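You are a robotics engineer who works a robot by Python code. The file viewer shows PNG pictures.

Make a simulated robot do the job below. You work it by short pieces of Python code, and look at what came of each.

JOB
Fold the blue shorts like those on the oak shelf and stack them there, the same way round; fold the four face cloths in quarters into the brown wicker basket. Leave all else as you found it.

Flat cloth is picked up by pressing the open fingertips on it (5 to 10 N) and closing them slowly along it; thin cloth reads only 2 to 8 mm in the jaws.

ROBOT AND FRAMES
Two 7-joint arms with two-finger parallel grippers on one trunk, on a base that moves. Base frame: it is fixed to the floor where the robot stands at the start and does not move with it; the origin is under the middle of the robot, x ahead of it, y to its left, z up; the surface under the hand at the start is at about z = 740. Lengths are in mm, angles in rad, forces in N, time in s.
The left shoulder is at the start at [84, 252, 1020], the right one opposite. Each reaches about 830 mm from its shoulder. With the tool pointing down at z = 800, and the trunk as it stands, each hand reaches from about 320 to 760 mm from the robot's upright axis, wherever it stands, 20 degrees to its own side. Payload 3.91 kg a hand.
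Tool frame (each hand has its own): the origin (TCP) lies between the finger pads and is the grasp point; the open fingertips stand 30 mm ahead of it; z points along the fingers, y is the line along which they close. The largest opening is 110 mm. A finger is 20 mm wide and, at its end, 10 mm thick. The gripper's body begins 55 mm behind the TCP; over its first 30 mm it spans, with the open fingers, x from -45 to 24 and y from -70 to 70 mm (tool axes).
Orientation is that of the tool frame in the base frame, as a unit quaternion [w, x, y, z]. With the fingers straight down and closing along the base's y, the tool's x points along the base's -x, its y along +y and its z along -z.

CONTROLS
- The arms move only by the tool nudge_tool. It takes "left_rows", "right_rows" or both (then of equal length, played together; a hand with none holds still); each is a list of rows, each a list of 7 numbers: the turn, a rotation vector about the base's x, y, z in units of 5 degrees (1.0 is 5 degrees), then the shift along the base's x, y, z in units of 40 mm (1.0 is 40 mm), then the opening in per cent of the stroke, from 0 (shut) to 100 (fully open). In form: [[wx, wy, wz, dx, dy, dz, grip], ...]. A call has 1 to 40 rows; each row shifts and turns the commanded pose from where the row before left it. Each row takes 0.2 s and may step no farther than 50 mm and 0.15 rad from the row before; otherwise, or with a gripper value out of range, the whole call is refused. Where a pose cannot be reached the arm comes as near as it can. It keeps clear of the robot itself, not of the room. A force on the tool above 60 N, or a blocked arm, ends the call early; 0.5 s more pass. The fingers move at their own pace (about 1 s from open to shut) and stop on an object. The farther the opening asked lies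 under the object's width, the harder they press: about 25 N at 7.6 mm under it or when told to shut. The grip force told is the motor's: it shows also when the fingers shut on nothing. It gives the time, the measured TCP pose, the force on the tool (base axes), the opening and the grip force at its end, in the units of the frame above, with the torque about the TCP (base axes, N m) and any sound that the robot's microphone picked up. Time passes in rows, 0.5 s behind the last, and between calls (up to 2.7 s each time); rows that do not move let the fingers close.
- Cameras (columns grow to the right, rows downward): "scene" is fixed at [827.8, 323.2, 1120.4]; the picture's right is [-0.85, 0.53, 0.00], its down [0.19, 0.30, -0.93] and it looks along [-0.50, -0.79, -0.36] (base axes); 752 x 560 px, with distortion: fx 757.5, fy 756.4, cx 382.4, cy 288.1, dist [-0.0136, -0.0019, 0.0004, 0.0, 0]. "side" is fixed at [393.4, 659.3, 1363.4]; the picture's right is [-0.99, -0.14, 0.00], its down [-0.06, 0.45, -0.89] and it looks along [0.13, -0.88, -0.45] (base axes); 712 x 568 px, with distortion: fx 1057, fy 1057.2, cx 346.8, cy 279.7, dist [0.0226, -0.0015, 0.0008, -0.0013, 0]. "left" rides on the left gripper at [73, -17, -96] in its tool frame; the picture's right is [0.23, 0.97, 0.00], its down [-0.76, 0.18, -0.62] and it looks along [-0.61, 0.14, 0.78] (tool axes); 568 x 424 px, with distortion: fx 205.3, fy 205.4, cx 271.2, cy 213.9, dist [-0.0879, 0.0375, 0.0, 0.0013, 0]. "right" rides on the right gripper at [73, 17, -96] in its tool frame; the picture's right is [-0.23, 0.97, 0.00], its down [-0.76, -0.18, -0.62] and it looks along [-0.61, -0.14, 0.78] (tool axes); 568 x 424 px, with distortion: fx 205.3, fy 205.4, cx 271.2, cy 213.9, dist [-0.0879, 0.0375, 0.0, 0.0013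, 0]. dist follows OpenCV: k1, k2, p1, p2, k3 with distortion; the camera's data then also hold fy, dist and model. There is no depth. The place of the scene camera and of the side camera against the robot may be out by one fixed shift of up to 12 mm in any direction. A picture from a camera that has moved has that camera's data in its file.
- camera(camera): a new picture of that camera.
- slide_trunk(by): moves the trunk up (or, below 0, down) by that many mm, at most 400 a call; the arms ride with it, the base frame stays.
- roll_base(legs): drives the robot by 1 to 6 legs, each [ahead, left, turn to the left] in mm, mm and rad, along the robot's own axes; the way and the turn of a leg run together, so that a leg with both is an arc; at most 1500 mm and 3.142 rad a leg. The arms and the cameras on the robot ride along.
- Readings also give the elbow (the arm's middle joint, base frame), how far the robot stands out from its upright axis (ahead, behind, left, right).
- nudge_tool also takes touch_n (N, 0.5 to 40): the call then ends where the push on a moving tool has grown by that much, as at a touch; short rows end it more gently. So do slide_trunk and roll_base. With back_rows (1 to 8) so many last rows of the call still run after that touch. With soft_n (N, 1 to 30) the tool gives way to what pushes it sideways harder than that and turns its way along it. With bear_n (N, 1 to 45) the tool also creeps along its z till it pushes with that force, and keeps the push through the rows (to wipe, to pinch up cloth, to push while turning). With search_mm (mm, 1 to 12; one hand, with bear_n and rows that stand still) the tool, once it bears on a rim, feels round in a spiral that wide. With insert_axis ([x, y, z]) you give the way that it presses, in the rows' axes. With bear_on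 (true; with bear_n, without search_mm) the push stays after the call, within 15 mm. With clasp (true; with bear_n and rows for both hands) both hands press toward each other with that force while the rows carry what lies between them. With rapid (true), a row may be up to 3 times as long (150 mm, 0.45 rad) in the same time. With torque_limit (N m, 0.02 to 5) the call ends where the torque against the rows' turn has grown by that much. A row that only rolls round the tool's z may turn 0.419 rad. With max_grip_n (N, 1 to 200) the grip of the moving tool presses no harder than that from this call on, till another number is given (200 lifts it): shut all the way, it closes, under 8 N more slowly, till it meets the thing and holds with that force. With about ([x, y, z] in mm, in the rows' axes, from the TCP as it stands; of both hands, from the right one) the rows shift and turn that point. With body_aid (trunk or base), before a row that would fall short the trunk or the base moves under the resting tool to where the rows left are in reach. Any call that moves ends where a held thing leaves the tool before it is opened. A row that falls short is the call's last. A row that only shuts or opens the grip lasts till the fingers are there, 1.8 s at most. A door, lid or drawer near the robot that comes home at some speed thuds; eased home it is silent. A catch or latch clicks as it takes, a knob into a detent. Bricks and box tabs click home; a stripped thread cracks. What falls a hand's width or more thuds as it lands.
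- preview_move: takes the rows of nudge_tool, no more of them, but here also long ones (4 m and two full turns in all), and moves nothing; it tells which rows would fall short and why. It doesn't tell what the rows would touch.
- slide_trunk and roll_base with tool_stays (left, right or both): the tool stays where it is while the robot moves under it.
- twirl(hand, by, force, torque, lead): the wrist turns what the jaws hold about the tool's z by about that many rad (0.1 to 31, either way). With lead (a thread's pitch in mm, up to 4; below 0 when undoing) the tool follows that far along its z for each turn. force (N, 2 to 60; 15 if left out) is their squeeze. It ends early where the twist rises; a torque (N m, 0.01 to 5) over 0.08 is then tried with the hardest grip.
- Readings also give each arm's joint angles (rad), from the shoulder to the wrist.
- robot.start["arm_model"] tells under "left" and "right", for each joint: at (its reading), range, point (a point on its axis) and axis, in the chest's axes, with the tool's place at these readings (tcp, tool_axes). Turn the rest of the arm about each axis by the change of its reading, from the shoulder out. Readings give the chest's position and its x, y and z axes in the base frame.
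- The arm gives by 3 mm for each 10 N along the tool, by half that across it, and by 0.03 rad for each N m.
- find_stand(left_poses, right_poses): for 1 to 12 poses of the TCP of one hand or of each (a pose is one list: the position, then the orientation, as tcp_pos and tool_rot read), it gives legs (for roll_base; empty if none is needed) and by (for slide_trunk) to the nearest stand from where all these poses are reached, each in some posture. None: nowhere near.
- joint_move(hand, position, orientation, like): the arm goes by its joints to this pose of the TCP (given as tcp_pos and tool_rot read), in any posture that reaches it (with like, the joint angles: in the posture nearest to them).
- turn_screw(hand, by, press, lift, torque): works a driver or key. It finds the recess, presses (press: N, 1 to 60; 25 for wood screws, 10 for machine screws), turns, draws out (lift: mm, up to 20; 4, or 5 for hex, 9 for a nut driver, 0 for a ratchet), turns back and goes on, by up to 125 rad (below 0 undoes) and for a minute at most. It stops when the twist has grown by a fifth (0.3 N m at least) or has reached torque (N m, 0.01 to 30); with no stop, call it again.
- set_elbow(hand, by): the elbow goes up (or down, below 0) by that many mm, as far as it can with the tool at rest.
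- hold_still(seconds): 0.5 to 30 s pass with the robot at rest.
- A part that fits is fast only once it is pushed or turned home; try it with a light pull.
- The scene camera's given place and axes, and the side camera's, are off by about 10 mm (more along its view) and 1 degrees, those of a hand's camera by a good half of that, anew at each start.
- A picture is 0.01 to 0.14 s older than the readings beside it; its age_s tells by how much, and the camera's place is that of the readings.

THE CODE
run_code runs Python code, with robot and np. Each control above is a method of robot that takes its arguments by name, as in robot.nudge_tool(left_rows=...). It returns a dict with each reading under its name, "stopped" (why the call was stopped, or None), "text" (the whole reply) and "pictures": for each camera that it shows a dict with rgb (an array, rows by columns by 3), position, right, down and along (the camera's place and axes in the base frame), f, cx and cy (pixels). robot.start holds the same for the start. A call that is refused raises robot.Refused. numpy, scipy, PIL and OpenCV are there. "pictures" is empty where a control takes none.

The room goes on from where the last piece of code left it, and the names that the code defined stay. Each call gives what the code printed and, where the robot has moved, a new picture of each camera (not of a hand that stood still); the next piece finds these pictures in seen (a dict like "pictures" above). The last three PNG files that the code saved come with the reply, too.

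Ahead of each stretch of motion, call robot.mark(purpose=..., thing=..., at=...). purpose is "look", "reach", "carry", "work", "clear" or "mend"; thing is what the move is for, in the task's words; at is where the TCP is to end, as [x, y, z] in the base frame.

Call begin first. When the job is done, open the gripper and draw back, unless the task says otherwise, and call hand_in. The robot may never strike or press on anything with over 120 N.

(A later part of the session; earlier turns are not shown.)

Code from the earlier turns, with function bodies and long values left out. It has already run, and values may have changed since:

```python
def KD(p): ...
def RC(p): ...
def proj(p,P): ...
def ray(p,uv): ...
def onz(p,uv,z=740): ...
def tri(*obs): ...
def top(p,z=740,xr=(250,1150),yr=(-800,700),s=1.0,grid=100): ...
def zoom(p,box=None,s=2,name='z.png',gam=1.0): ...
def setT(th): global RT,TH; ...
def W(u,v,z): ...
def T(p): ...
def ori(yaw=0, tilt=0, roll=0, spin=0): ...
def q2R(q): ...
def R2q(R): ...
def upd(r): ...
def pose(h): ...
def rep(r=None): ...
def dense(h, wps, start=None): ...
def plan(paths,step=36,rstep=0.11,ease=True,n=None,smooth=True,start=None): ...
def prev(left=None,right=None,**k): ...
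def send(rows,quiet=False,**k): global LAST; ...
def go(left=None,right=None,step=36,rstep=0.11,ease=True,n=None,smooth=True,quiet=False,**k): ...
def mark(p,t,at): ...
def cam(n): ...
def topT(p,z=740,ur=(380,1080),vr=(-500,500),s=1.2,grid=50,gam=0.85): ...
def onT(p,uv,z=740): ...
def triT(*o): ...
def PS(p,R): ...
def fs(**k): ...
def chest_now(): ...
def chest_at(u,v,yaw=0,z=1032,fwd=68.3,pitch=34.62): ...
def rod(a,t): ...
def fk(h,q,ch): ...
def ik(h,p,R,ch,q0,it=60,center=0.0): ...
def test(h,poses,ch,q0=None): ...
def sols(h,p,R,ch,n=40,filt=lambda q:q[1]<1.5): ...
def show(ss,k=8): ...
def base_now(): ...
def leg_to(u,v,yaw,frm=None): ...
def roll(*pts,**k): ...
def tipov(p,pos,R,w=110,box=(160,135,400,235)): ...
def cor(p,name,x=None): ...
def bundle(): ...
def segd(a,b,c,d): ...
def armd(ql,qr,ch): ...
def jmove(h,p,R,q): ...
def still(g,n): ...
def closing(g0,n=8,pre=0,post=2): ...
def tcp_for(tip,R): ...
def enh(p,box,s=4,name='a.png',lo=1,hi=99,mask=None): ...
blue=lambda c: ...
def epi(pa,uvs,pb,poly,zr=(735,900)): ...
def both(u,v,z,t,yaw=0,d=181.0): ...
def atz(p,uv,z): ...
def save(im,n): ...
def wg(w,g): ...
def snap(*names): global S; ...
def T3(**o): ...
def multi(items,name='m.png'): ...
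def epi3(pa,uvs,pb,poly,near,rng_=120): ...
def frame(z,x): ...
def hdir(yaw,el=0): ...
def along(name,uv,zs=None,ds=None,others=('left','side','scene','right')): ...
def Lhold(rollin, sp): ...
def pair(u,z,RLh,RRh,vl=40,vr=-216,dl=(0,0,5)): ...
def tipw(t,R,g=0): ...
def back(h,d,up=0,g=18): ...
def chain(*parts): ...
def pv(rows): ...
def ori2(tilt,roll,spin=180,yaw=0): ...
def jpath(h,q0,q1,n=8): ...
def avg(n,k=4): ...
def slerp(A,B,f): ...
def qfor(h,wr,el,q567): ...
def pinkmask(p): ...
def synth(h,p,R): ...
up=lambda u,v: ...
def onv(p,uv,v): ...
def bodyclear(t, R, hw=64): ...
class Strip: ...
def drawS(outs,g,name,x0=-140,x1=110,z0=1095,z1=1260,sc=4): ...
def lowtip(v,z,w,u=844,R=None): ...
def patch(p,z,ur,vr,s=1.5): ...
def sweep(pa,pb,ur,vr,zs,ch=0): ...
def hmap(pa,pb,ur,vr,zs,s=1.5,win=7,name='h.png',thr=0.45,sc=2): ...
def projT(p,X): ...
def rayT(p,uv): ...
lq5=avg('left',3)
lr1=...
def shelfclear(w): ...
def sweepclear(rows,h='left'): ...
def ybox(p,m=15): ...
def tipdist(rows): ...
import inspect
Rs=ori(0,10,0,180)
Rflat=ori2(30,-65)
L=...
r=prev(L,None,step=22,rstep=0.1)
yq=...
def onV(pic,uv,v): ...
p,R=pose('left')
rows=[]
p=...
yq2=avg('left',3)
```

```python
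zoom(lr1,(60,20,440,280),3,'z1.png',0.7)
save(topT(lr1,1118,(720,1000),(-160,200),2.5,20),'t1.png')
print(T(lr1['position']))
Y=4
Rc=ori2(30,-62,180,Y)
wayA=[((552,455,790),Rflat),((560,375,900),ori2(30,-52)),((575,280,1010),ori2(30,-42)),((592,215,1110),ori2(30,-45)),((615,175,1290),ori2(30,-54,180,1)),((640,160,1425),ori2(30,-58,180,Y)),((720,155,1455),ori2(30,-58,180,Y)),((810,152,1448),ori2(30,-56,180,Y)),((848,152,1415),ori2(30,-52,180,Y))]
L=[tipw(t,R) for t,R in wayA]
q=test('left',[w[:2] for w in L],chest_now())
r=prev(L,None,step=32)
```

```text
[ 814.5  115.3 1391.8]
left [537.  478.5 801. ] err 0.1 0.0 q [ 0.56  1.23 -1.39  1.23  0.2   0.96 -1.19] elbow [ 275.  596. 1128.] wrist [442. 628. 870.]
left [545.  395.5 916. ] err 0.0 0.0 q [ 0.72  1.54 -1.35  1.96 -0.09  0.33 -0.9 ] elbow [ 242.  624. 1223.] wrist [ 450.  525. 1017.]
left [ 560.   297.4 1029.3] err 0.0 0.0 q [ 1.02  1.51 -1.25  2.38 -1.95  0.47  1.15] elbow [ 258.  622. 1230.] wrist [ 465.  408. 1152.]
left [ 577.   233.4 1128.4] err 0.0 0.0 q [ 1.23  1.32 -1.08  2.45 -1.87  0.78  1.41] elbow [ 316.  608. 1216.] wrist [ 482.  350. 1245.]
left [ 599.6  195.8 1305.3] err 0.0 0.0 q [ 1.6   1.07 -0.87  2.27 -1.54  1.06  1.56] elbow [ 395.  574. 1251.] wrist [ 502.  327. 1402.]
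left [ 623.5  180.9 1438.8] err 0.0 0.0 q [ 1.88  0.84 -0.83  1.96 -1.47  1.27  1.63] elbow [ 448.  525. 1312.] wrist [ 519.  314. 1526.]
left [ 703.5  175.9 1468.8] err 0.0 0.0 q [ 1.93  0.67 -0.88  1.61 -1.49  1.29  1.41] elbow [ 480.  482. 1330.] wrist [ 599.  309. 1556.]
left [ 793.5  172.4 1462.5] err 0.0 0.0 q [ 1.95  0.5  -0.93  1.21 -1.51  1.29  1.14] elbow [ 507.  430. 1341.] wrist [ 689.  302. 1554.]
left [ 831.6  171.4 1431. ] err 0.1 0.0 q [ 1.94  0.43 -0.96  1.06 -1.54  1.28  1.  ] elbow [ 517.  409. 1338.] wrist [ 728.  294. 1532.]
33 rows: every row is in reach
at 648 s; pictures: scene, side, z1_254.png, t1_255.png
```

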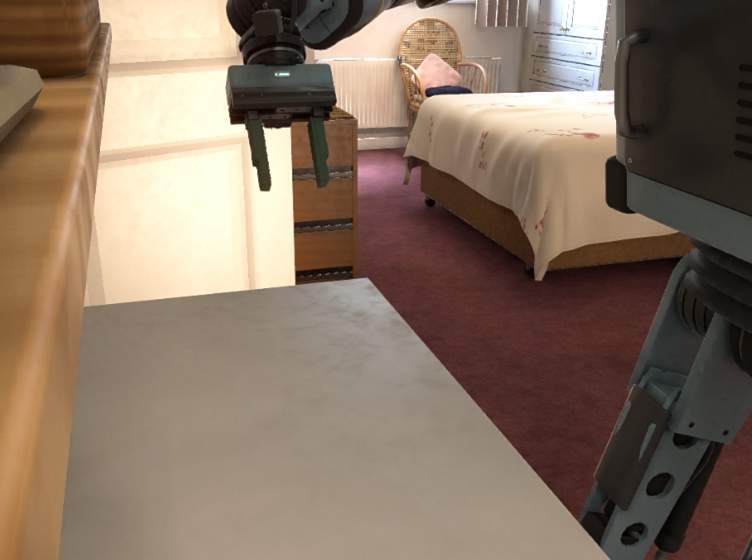

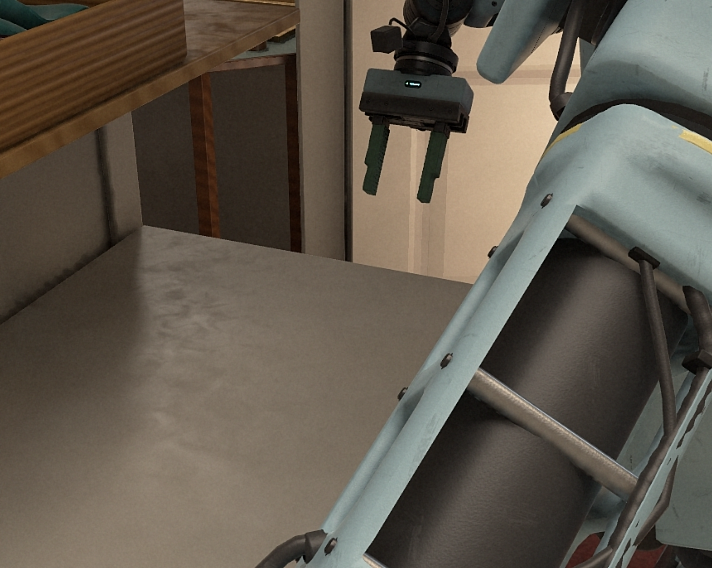

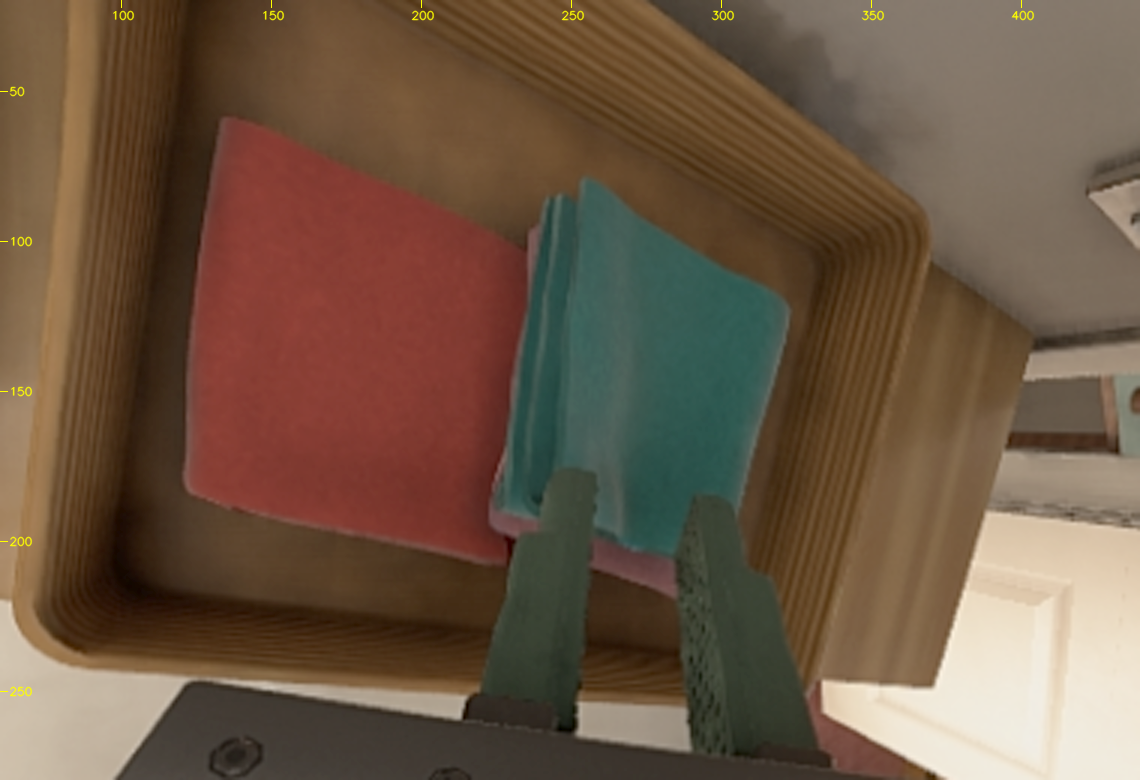

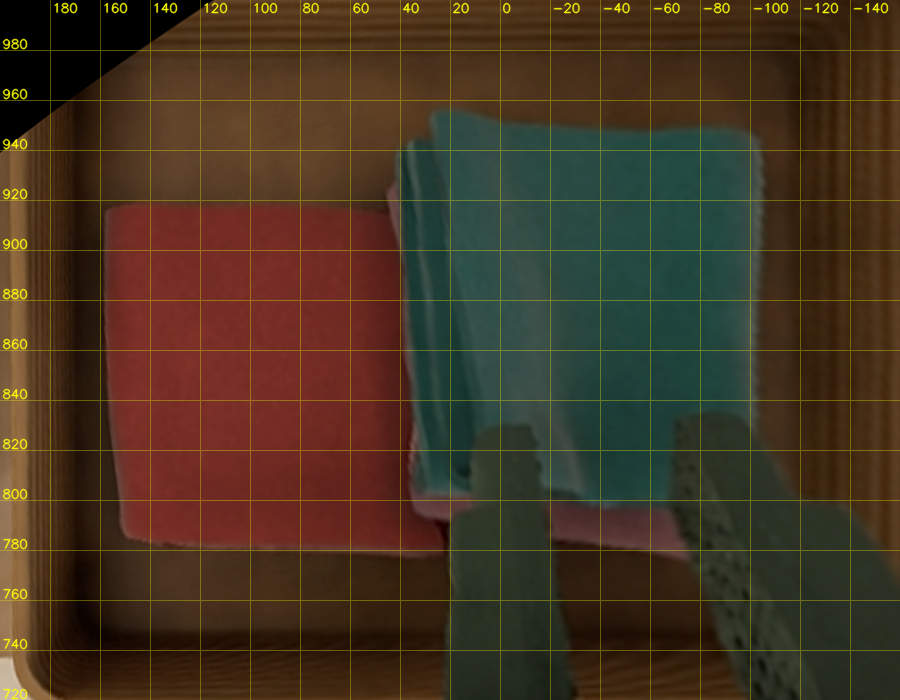

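```python
wayA=[((552,455,790),Rflat),((560,375,900),ori2(30,-52)),((575,280,1010),ori2(30,-42)),((592,215,1110),ori2(30,-45)),((615,175,1290),ori2(30,-52,180,1)),((640,160,1428),ori2(30,-55,180,Y)),((720,156,1460),ori2(30,-55,180,Y)),((805,156,1452),ori2(30,-53,180,Y)),((846,158,1412),ori2(30,-50,180,Y))]
L=[tipw(t,R) for t,R in wayA]
r=prev(L,None,step=32)
if 'fall short' not in r['text']:
    mark('carry','yellow face cloth',L[-1][0])
    go(L,None,step=32)
    yq3=avg('left',1);zoom(yq3,(40,10,400,270),3.2,'z1.png',0.6)
```

```text
33 rows: every row is in reach
t 655.0 stopped: None
  left uvz [ 829.9  177.4 1428.2] z [ 0.55 -0.63 -0.55] y [ 0.04 -0.64  0.77] F [ 0.  -0.9 -0.8] w 7.2 gf 4.6 elb [ 516.9  411.7 1336.8] q [ 1.94  0.44 -0.95  1.07 -1.56  1.31  0.99]
  right uvz [ 560.  -267.4  949.6] z [-0.01  0.57 -0.82] y [ 1.    0.01 -0.  ] F [-0.5 -0.6 -0.5] w 50.7 gf 0.1 elb [ 293.  -521.6 1156.1] q [ 0.63  1.26 -0.76  1.95 -1.37  1.14 -1.15]
at 656 s; pictures: scene, left, side, z1_256.png
```

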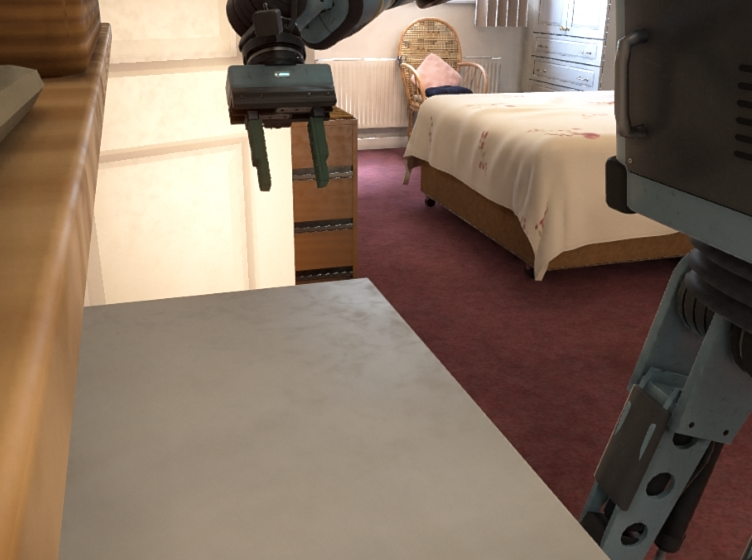

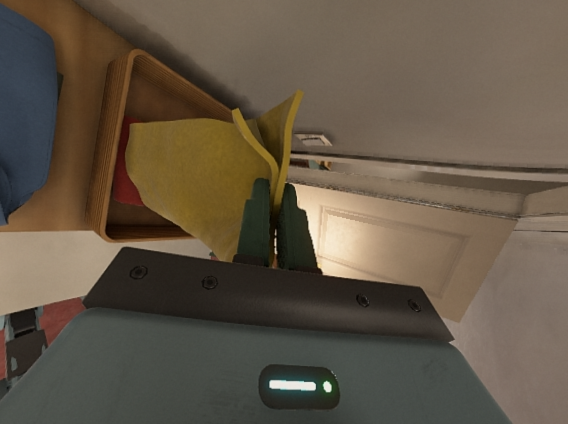

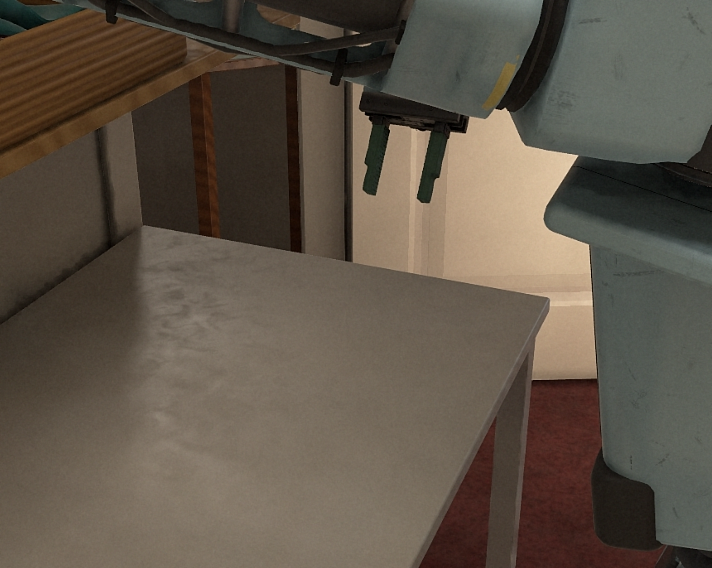

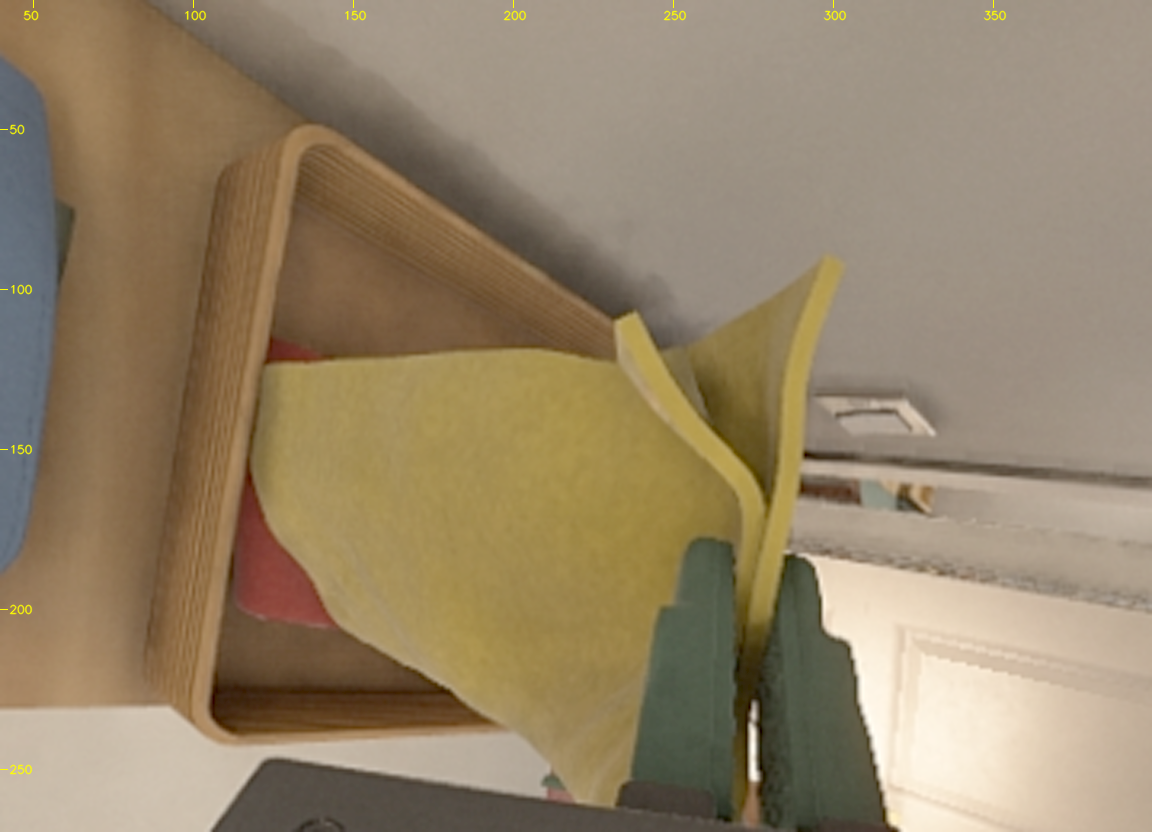

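```python
yq4=avg('left',4)
print(T(yq4['position']))
zoom(yq4,(80,90,220,250),6,'z1.png',0.6)
for z in(1140,1150,1160): print(z,onT(yq4,[(122,124),(118,152),(124,174),(143,201)],z))
save(topT(yq4,1150,(720,1000),(-60,240),2.8,20),'t1.png')
# for comparison: teal when it hung
try:
    save(topT(lq5,1145,(720,1000),(-100,200),2.8,20),'t2.png')
except Exception as e: print(e)
```

```text
[ 839.4  285.  1491.9]
1140 [[ 900.4  165.5 1140. ]
 [ 860.2  164.3 1140. ]
 [ 830.5  151.7 1140. ]
 [ 792.6  117.  1140. ]]
1150 [[ 898.7  168.9 1150. ]
 [ 859.6  167.7 1150. ]
 [ 830.7  155.5 1150. ]
 [ 793.9  121.8 1150. ]]
1160 [[ 897.   172.2 1160. ]
 [ 859.   171.1 1160. ]
 [ 831.   159.3 1160. ]
 [ 795.3  126.5 1160. ]]
at 657 s; pictures: z1_257.png, t1_258.png, t2_259.png
```

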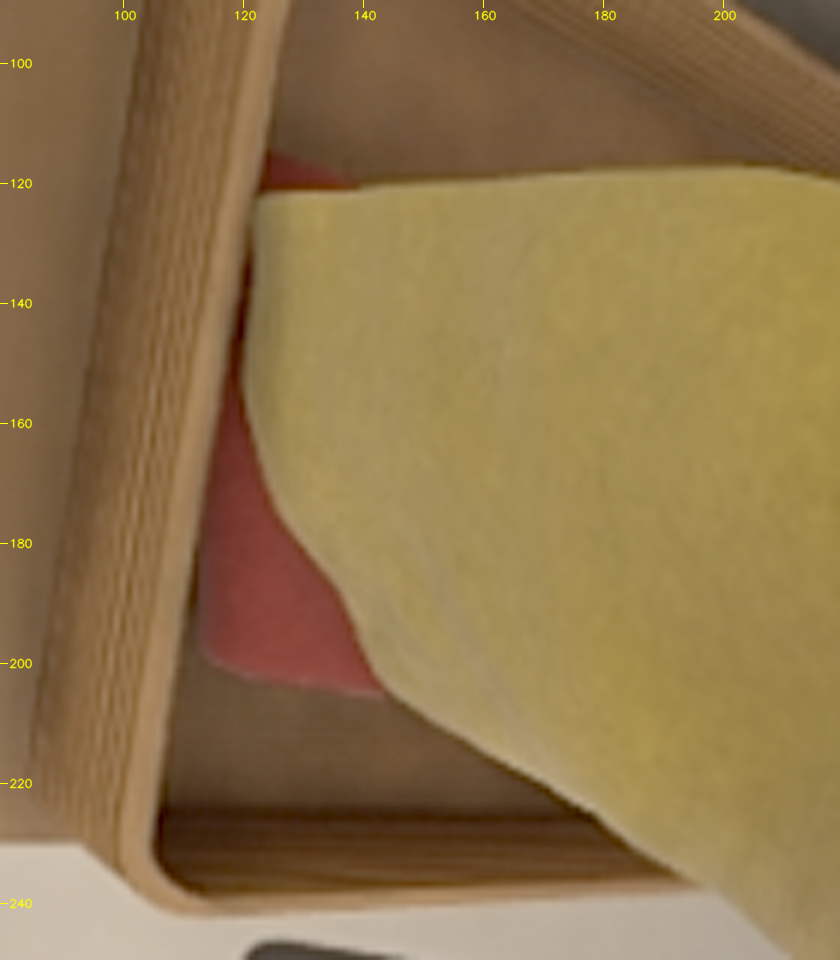

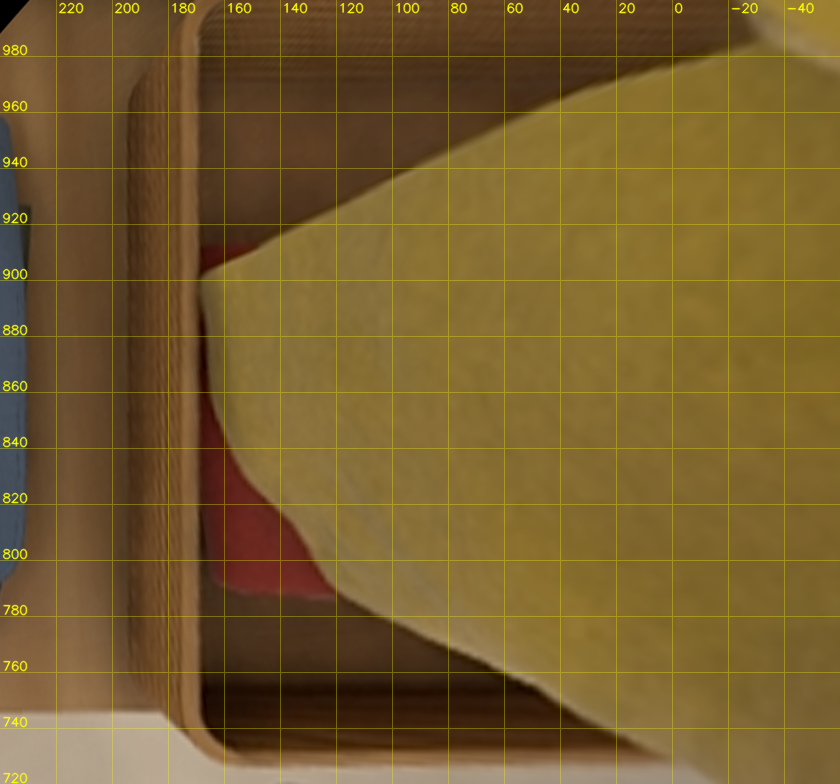

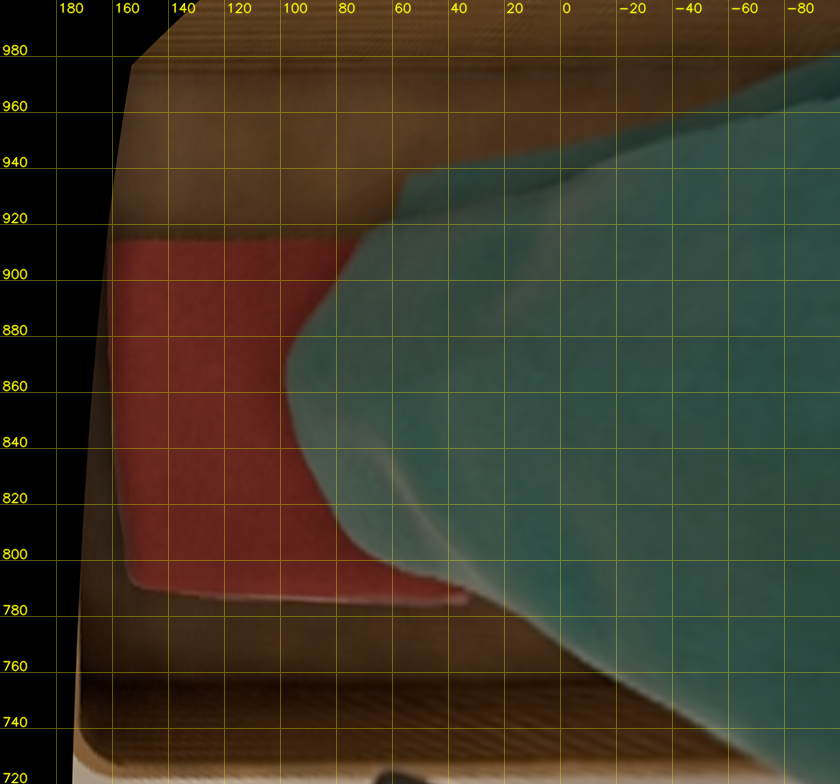

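```python
Rd=ori2(30,-48,180,-5)
LB=[tipw((848,157,1396),ori2(30,-49,180,-3)),tipw((851,170,1389),Rd),tipw((852,186,1387),Rd)]
r=prev(LB,None,step=10,rstep=0.06)
if 'fall short' not in r['text']:
    mark('work','yellow face cloth',LB[-1][0])
    go(LB,None,step=10,rstep=0.06)
    yq5=avg('left',3);zoom(yq5,(70,60,280,260),4.5,'z1.png',0.6);save(topT(yq5,1125,(720,1000),(-60,240),2.8,20),'t1.png');print(T(yq5['position']))
```

```text
7 rows: every row is in reach
t 659.0 stopped: None
  left uvz [ 837.8  206.7 1404.6] z [ 0.44 -0.68 -0.58] y [-0.06 -0.67  0.74] F [-0.4 -0.6 -0.9] w 7.2 gf 4.9 elb [ 518.4  411.2 1329. ] q [ 1.91  0.44 -0.92  0.93 -1.45  1.4   0.71]
  right uvz [ 559.8 -267.6  949.4] z [-0.    0.57 -0.82] y [ 1.    0.01 -0.  ] F [-0.4 -0.6 -0.7] w 50.7 gf 0.0 elb [ 293.  -521.6 1156.1] q [ 0.63  1.26 -0.76  1.95 -1.37  1.14 -1.15]
[ 864.6  309.4 1471. ]
at 659 s; pictures: scene, left, side, z1_260.png, t1_261.png
```

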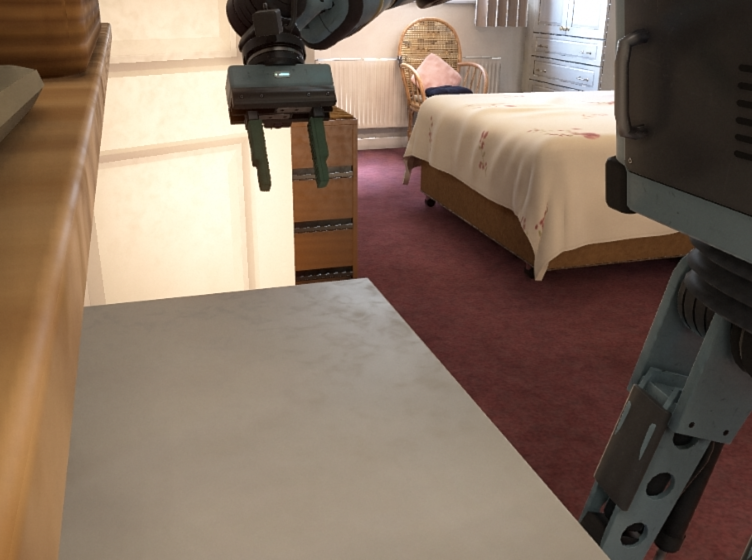

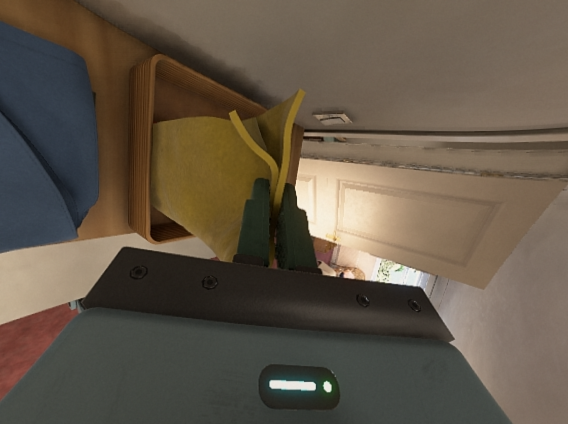

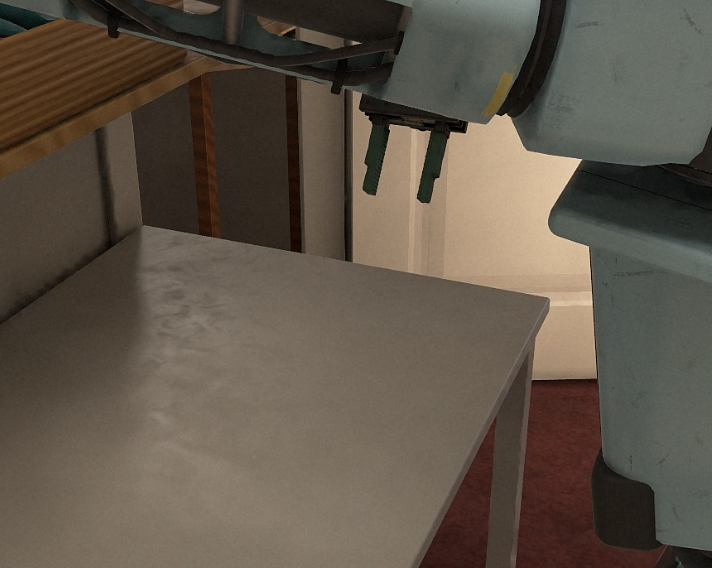

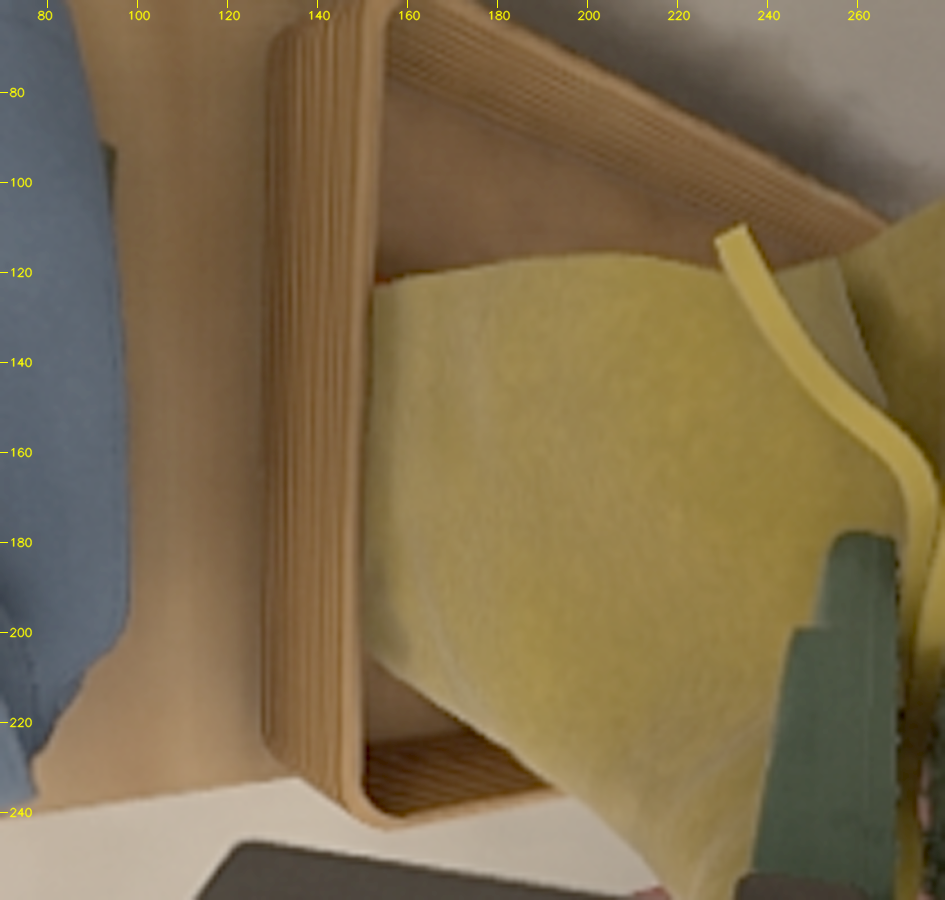

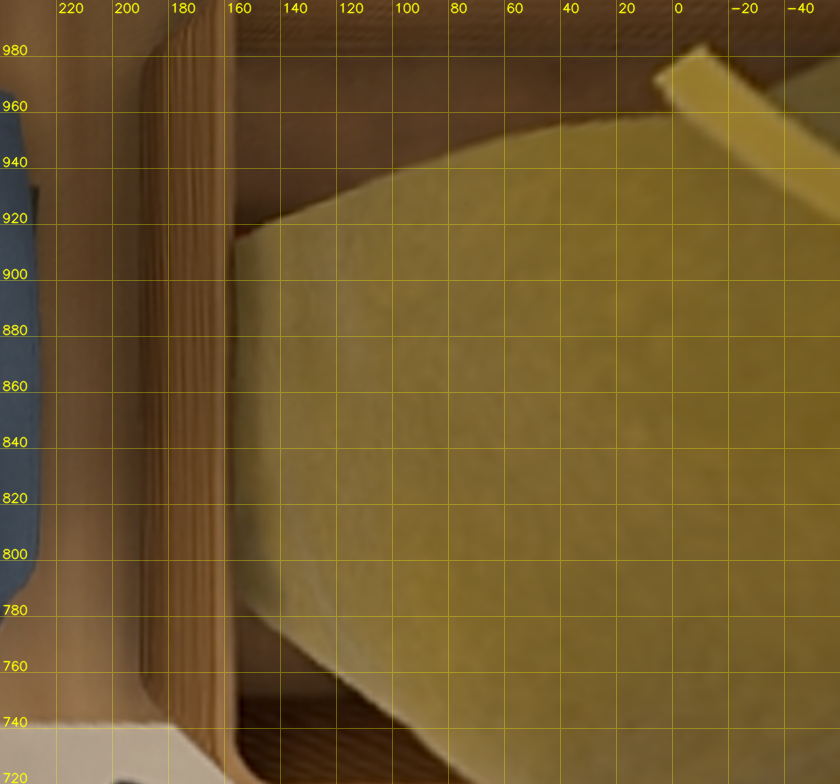

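```python
U=853
for t,ro in(((858,145,1137),-30),((858,145,1137),-35),((858,145,1137),-40),((858,130,1150),-40),((858,108,1168),-45)):
    print(t,ro,bodyclear(t,ori2(30,ro,180,2)))
LC=[tipw((852,180,1377),ori2(30,-48,180,-4)),tipw((U,162,1367),ori2(30,-47,180,-2)),tipw((U,132,1357),ori2(30,-46,180,0)),tipw((U,103,1348),ori2(30,-44,180,1)),tipw((U,78,1338),ori2(30,-42,180,1)),tipw((U,52,1318),ori2(30,-42,180,1))]
r=prev(LC,None,step=12,rstep=0.08)
if 'fall short' not in r['text']:
    go(LC,None,step=12,rstep=0.08)
    yq6=avg('left',3);zoom(yq6,(0,10,340,270),3.5,'z1.png',0.6);save(topT(yq6,1120,(720,1000),(-60,240),2.8,20),'t1.png');print(T(yq6['position']))
```

```text
(858, 145, 1137) -30 (np.float64(-13.0), np.float64(17.0), np.float64(1149.0))
(858, 145, 1137) -35 (np.float64(-20.0), np.float64(13.0), np.float64(1142.0))
(858, 145, 1137) -40 (np.float64(-27.0), np.float64(6.0), np.float64(1135.0))
(858, 130, 1150) -40 (np.float64(-14.0), np.float64(14.0), np.float64(1148.0))
(858, 108, 1168) -45 (np.float64(-3.0), np.float64(20.0), np.float64(1159.0))
15 rows: every row is in reach
t 662.8 stopped: None
  left uvz [ 837.4   68.2 1337.1] z [ 0.51 -0.57 -0.64] y [ 0.01 -0.74  0.67] F [-0.4 -0.9 -0.7] w 7.2 gf 4.6 elb [ 538.5  357.2 1310.1] q [ 1.85  0.27 -1.09  1.12 -1.69  1.22  1.06]
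  right uvz [ 559.9 -267.5  949.4] z [-0.    0.57 -0.82] y [ 1.    0.01 -0.  ] F [-0.3 -0.5 -0.3] w 50.7 gf 0.0 elb [ 293.  -521.6 1156.1] q [ 0.63  1.26 -0.76  1.95 -1.37  1.14 -1.15]
[ 853.4  166.4 1414.5]
at 663 s; pictures: scene, left, side, z1_262.png, t1_263.png
```

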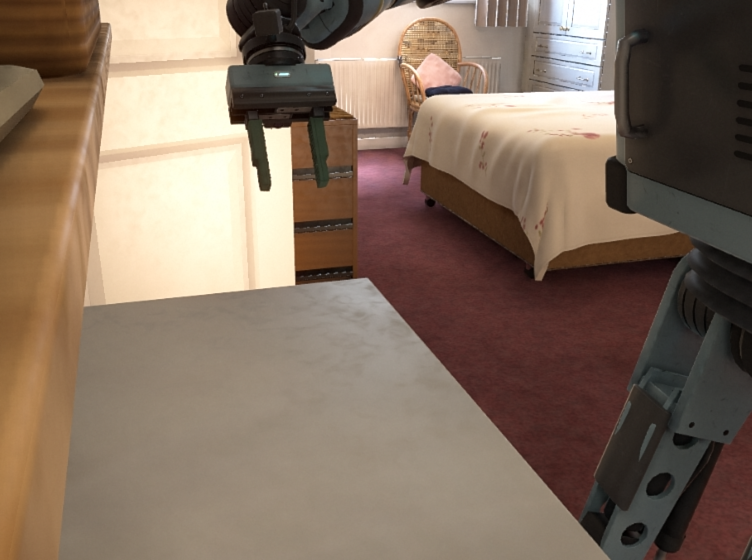

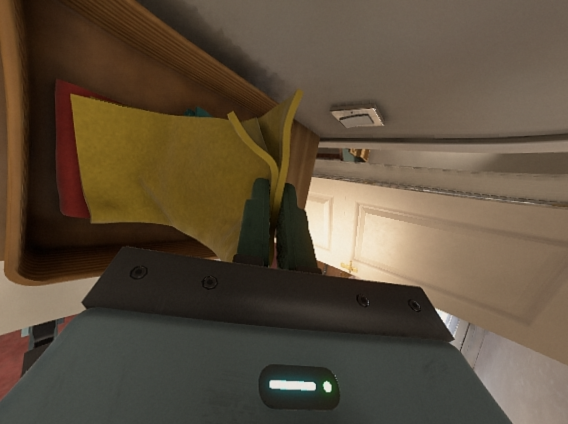

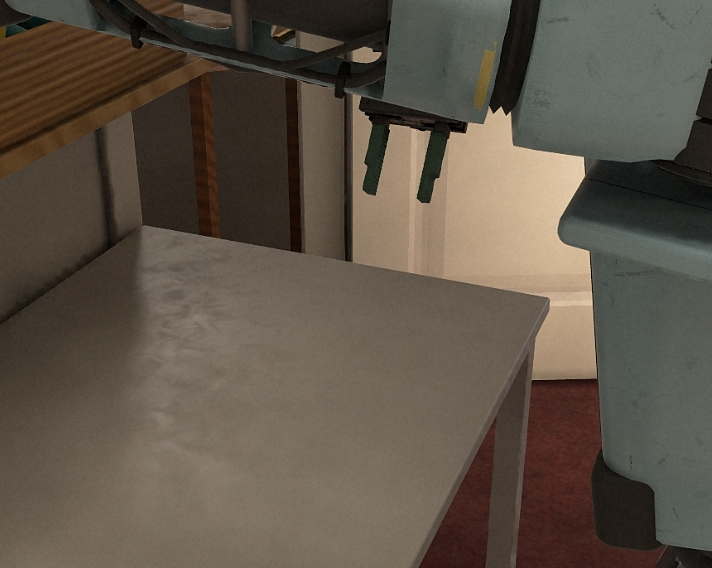

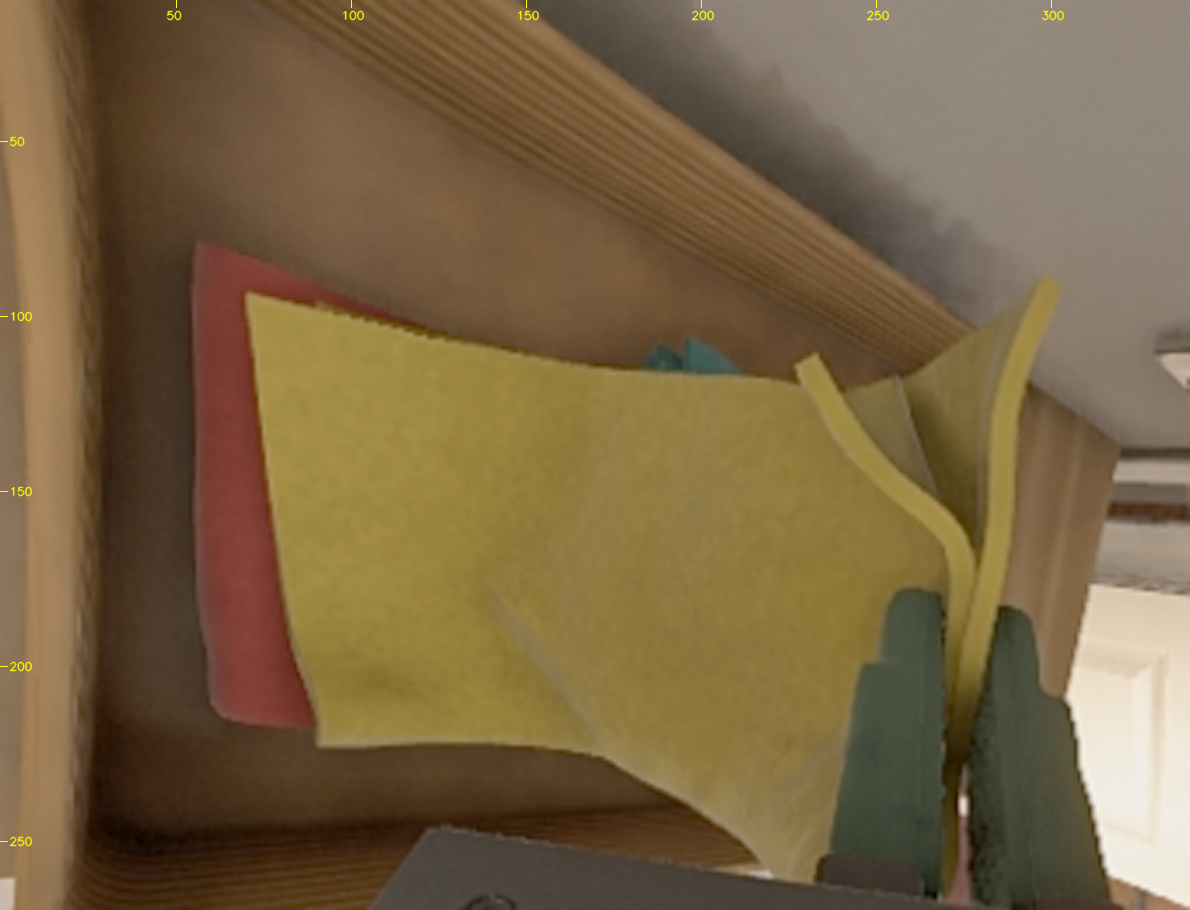

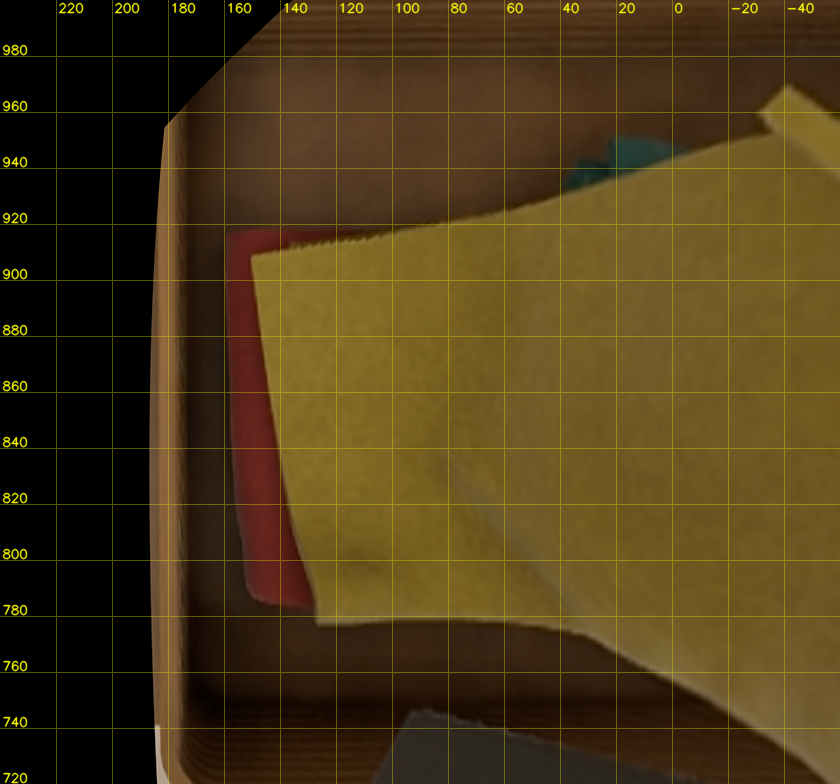

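```python
U=858
Rd=ori2(30,-47,180,-8)
LA=[tipw((855,95,1350),ori2(30,-44,180,-1)),tipw((857,150,1376),ori2(30,-46,180,-5)),tipw((U,186,1378),Rd)]
LB=[tipw((U,188,1364),Rd),tipw((U,172,1355),Rd),tipw((U,138,1348),ori2(30,-46,180,-7)),tipw((U,105,1338),ori2(30,-44,180,-4)),tipw((U,76,1323),ori2(30,-42,180,-2)),tipw((U,52,1302),ori2(30,-42,180,-1))]
rows=chain((LA,None,dict(step=18,rstep=0.08)),(LB,None,dict(step=11,rstep=0.08)))
if pv(rows):
    mark('mend','yellow face cloth',LB[-1][0])
    send(rows)
    yq7=avg('left',3);zoom(yq7,(0,10,340,270),3.5,'z1.png',0.6);save(topT(yq7,1120,(720,1000),(-60,240),2.8,20),'t1.png');print(T(yq7['position']))
```

```text
27 rows: every row is in reach
t 668.7 stopped: None
  left uvz [ 844.3   69.7 1320.5] z [ 0.49 -0.59 -0.64] y [-0.01 -0.74  0.67] F [-0.  -0.6 -0.5] w 7.2 gf 4.7 elb [ 539.9  356.7 1301. ] q [ 1.82  0.27 -1.09  1.09 -1.67  1.2   1.  ]
  right uvz [ 559.9 -267.5  949.4] z [-0.    0.57 -0.82] y [ 1.    0.01 -0.  ] F [-0.2 -0.6 -0.4] w 50.7 gf 0.0 elb [ 293.  -521.6 1156.1] q [ 0.63  1.26 -0.76  1.95 -1.37  1.14 -1.15]
[ 863.5  166.8 1397.8]
at 669 s; pictures: scene, left, side, z1_264.png, t1_265.png
```

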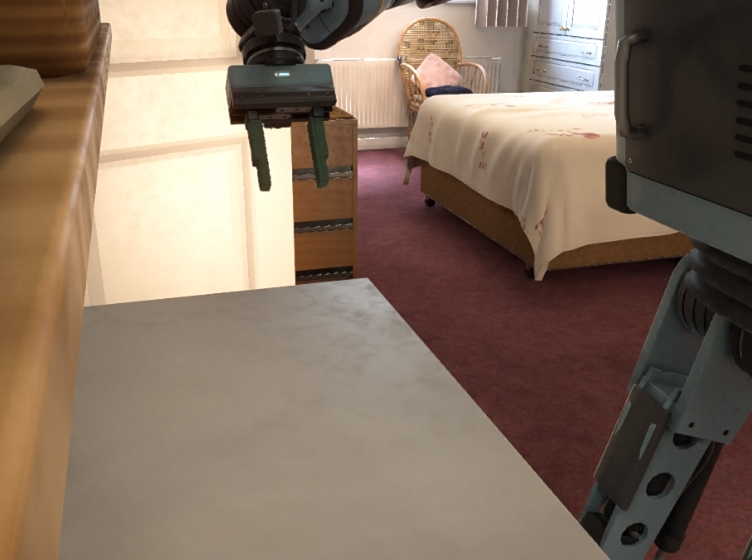

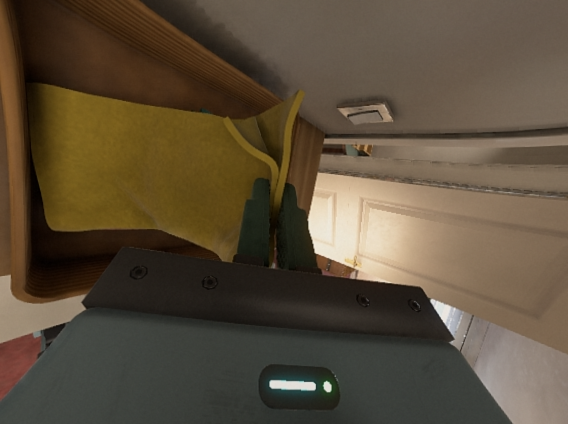

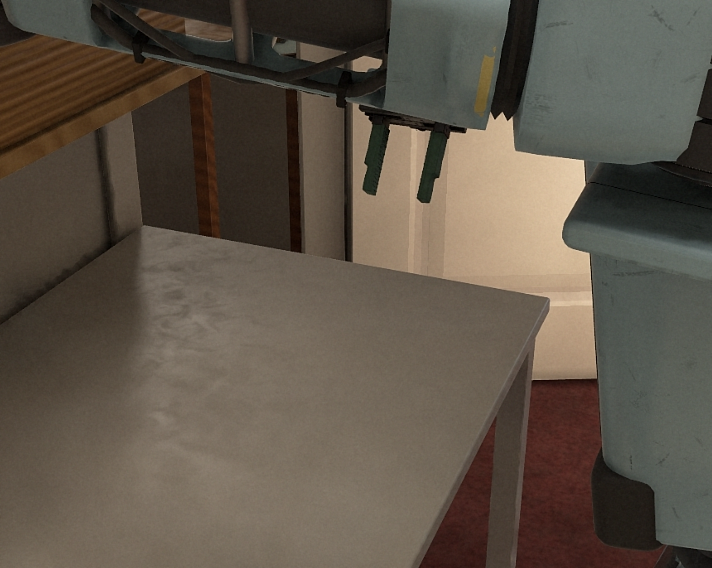

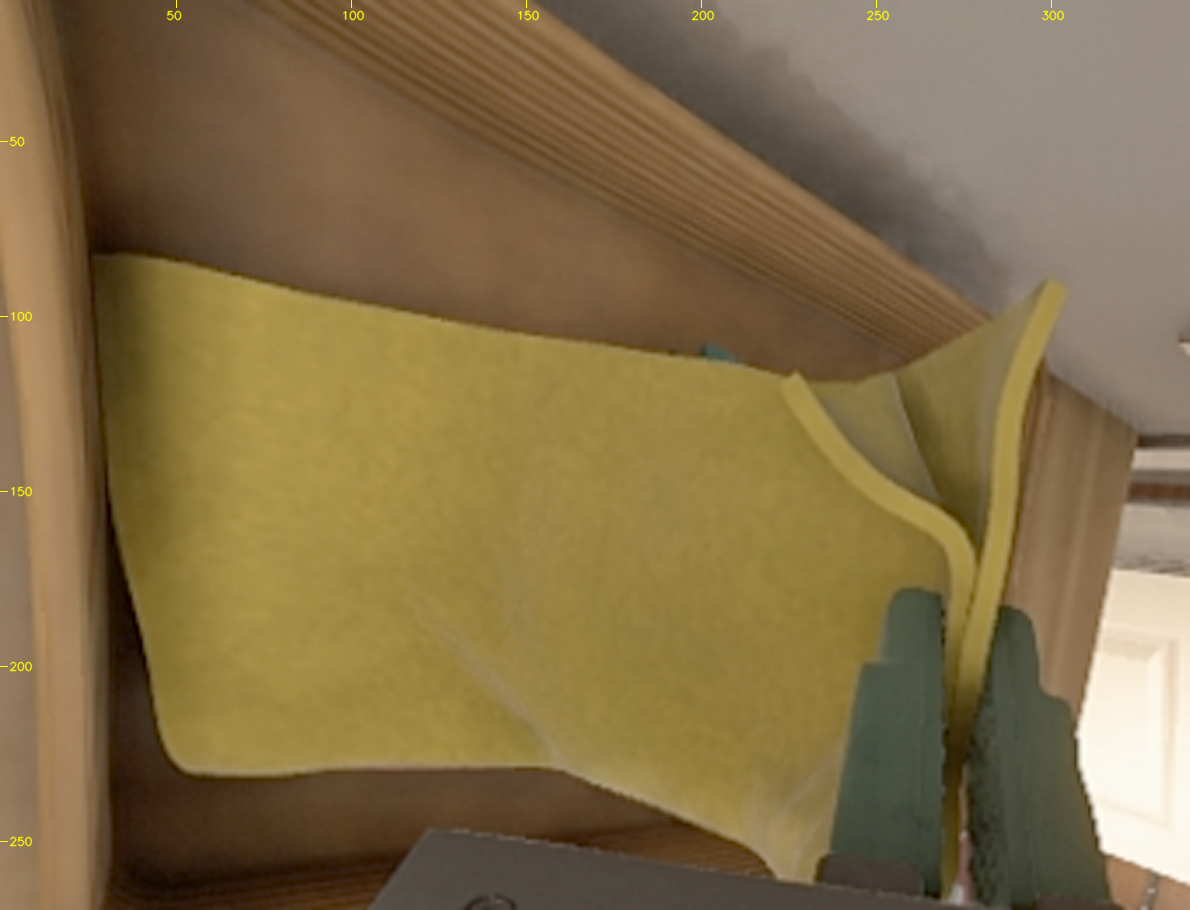

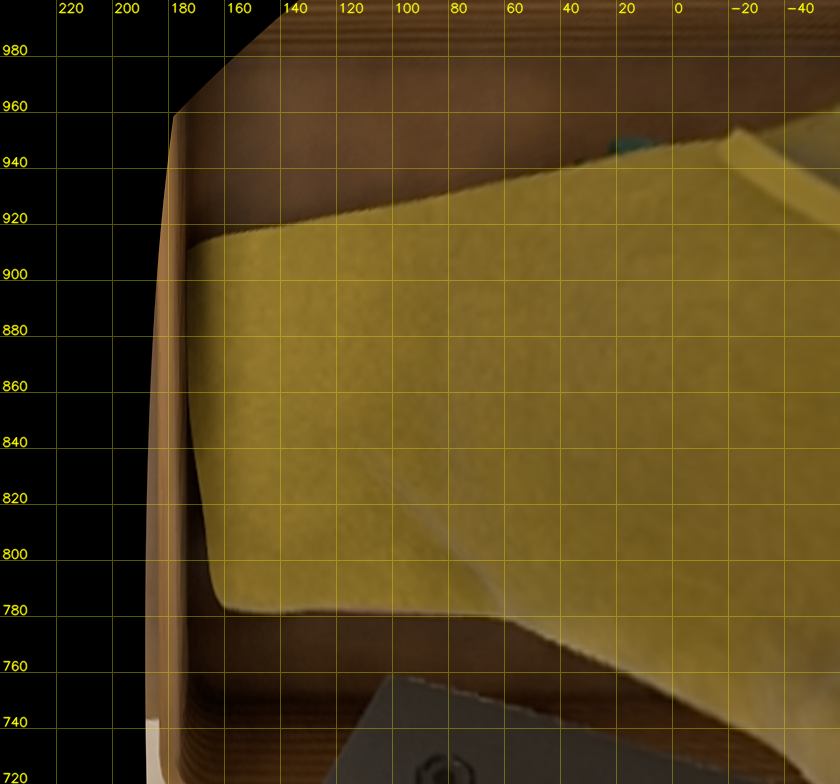

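```python
LB=[tipw((U,34,1304),ori2(30,-42,180,0)),tipw((U,15,1306),ori2(30,-42,180,1))]
r=prev(LB,None,step=9,rstep=0.08)
if 'fall short' not in r['text']:
    mark('work','yellow face cloth',LB[-1][0])
    go(LB,None,step=9,rstep=0.08)
    yq8=avg('left',3);zoom(yq8,(0,10,340,270),3.5,'z1.png',0.6);save(topT(yq8,1120,(720,1000),(-60,240),2.8,20),'t1.png');print(T(yq8['position']))
```

```text
6 rows: every row is in reach
t 670.2 stopped: None
  left uvz [ 842.5   32.5 1325.8] z [ 0.51 -0.58 -0.64] y [ 0.01 -0.74  0.67] F [-0.2 -1.  -0.7] w 7.2 gf 4.9 elb [ 543.2  328.7 1309.9] q [ 1.85  0.19 -1.11  1.04 -1.71  1.18  1.07]
  right uvz [ 559.9 -267.6  949.3] z [-0.    0.57 -0.82] y [ 1.    0.01 -0.  ] F [-0.3 -0.3  0. ] w 50.7 gf 0.0 elb [ 293.  -521.6 1156.1] q [ 0.63  1.26 -0.76  1.95 -1.37  1.14 -1.15]
[ 859.5  130.3 1403.3]
at 671 s; pictures: scene, left, side, z1_266.png, t1_267.png
```

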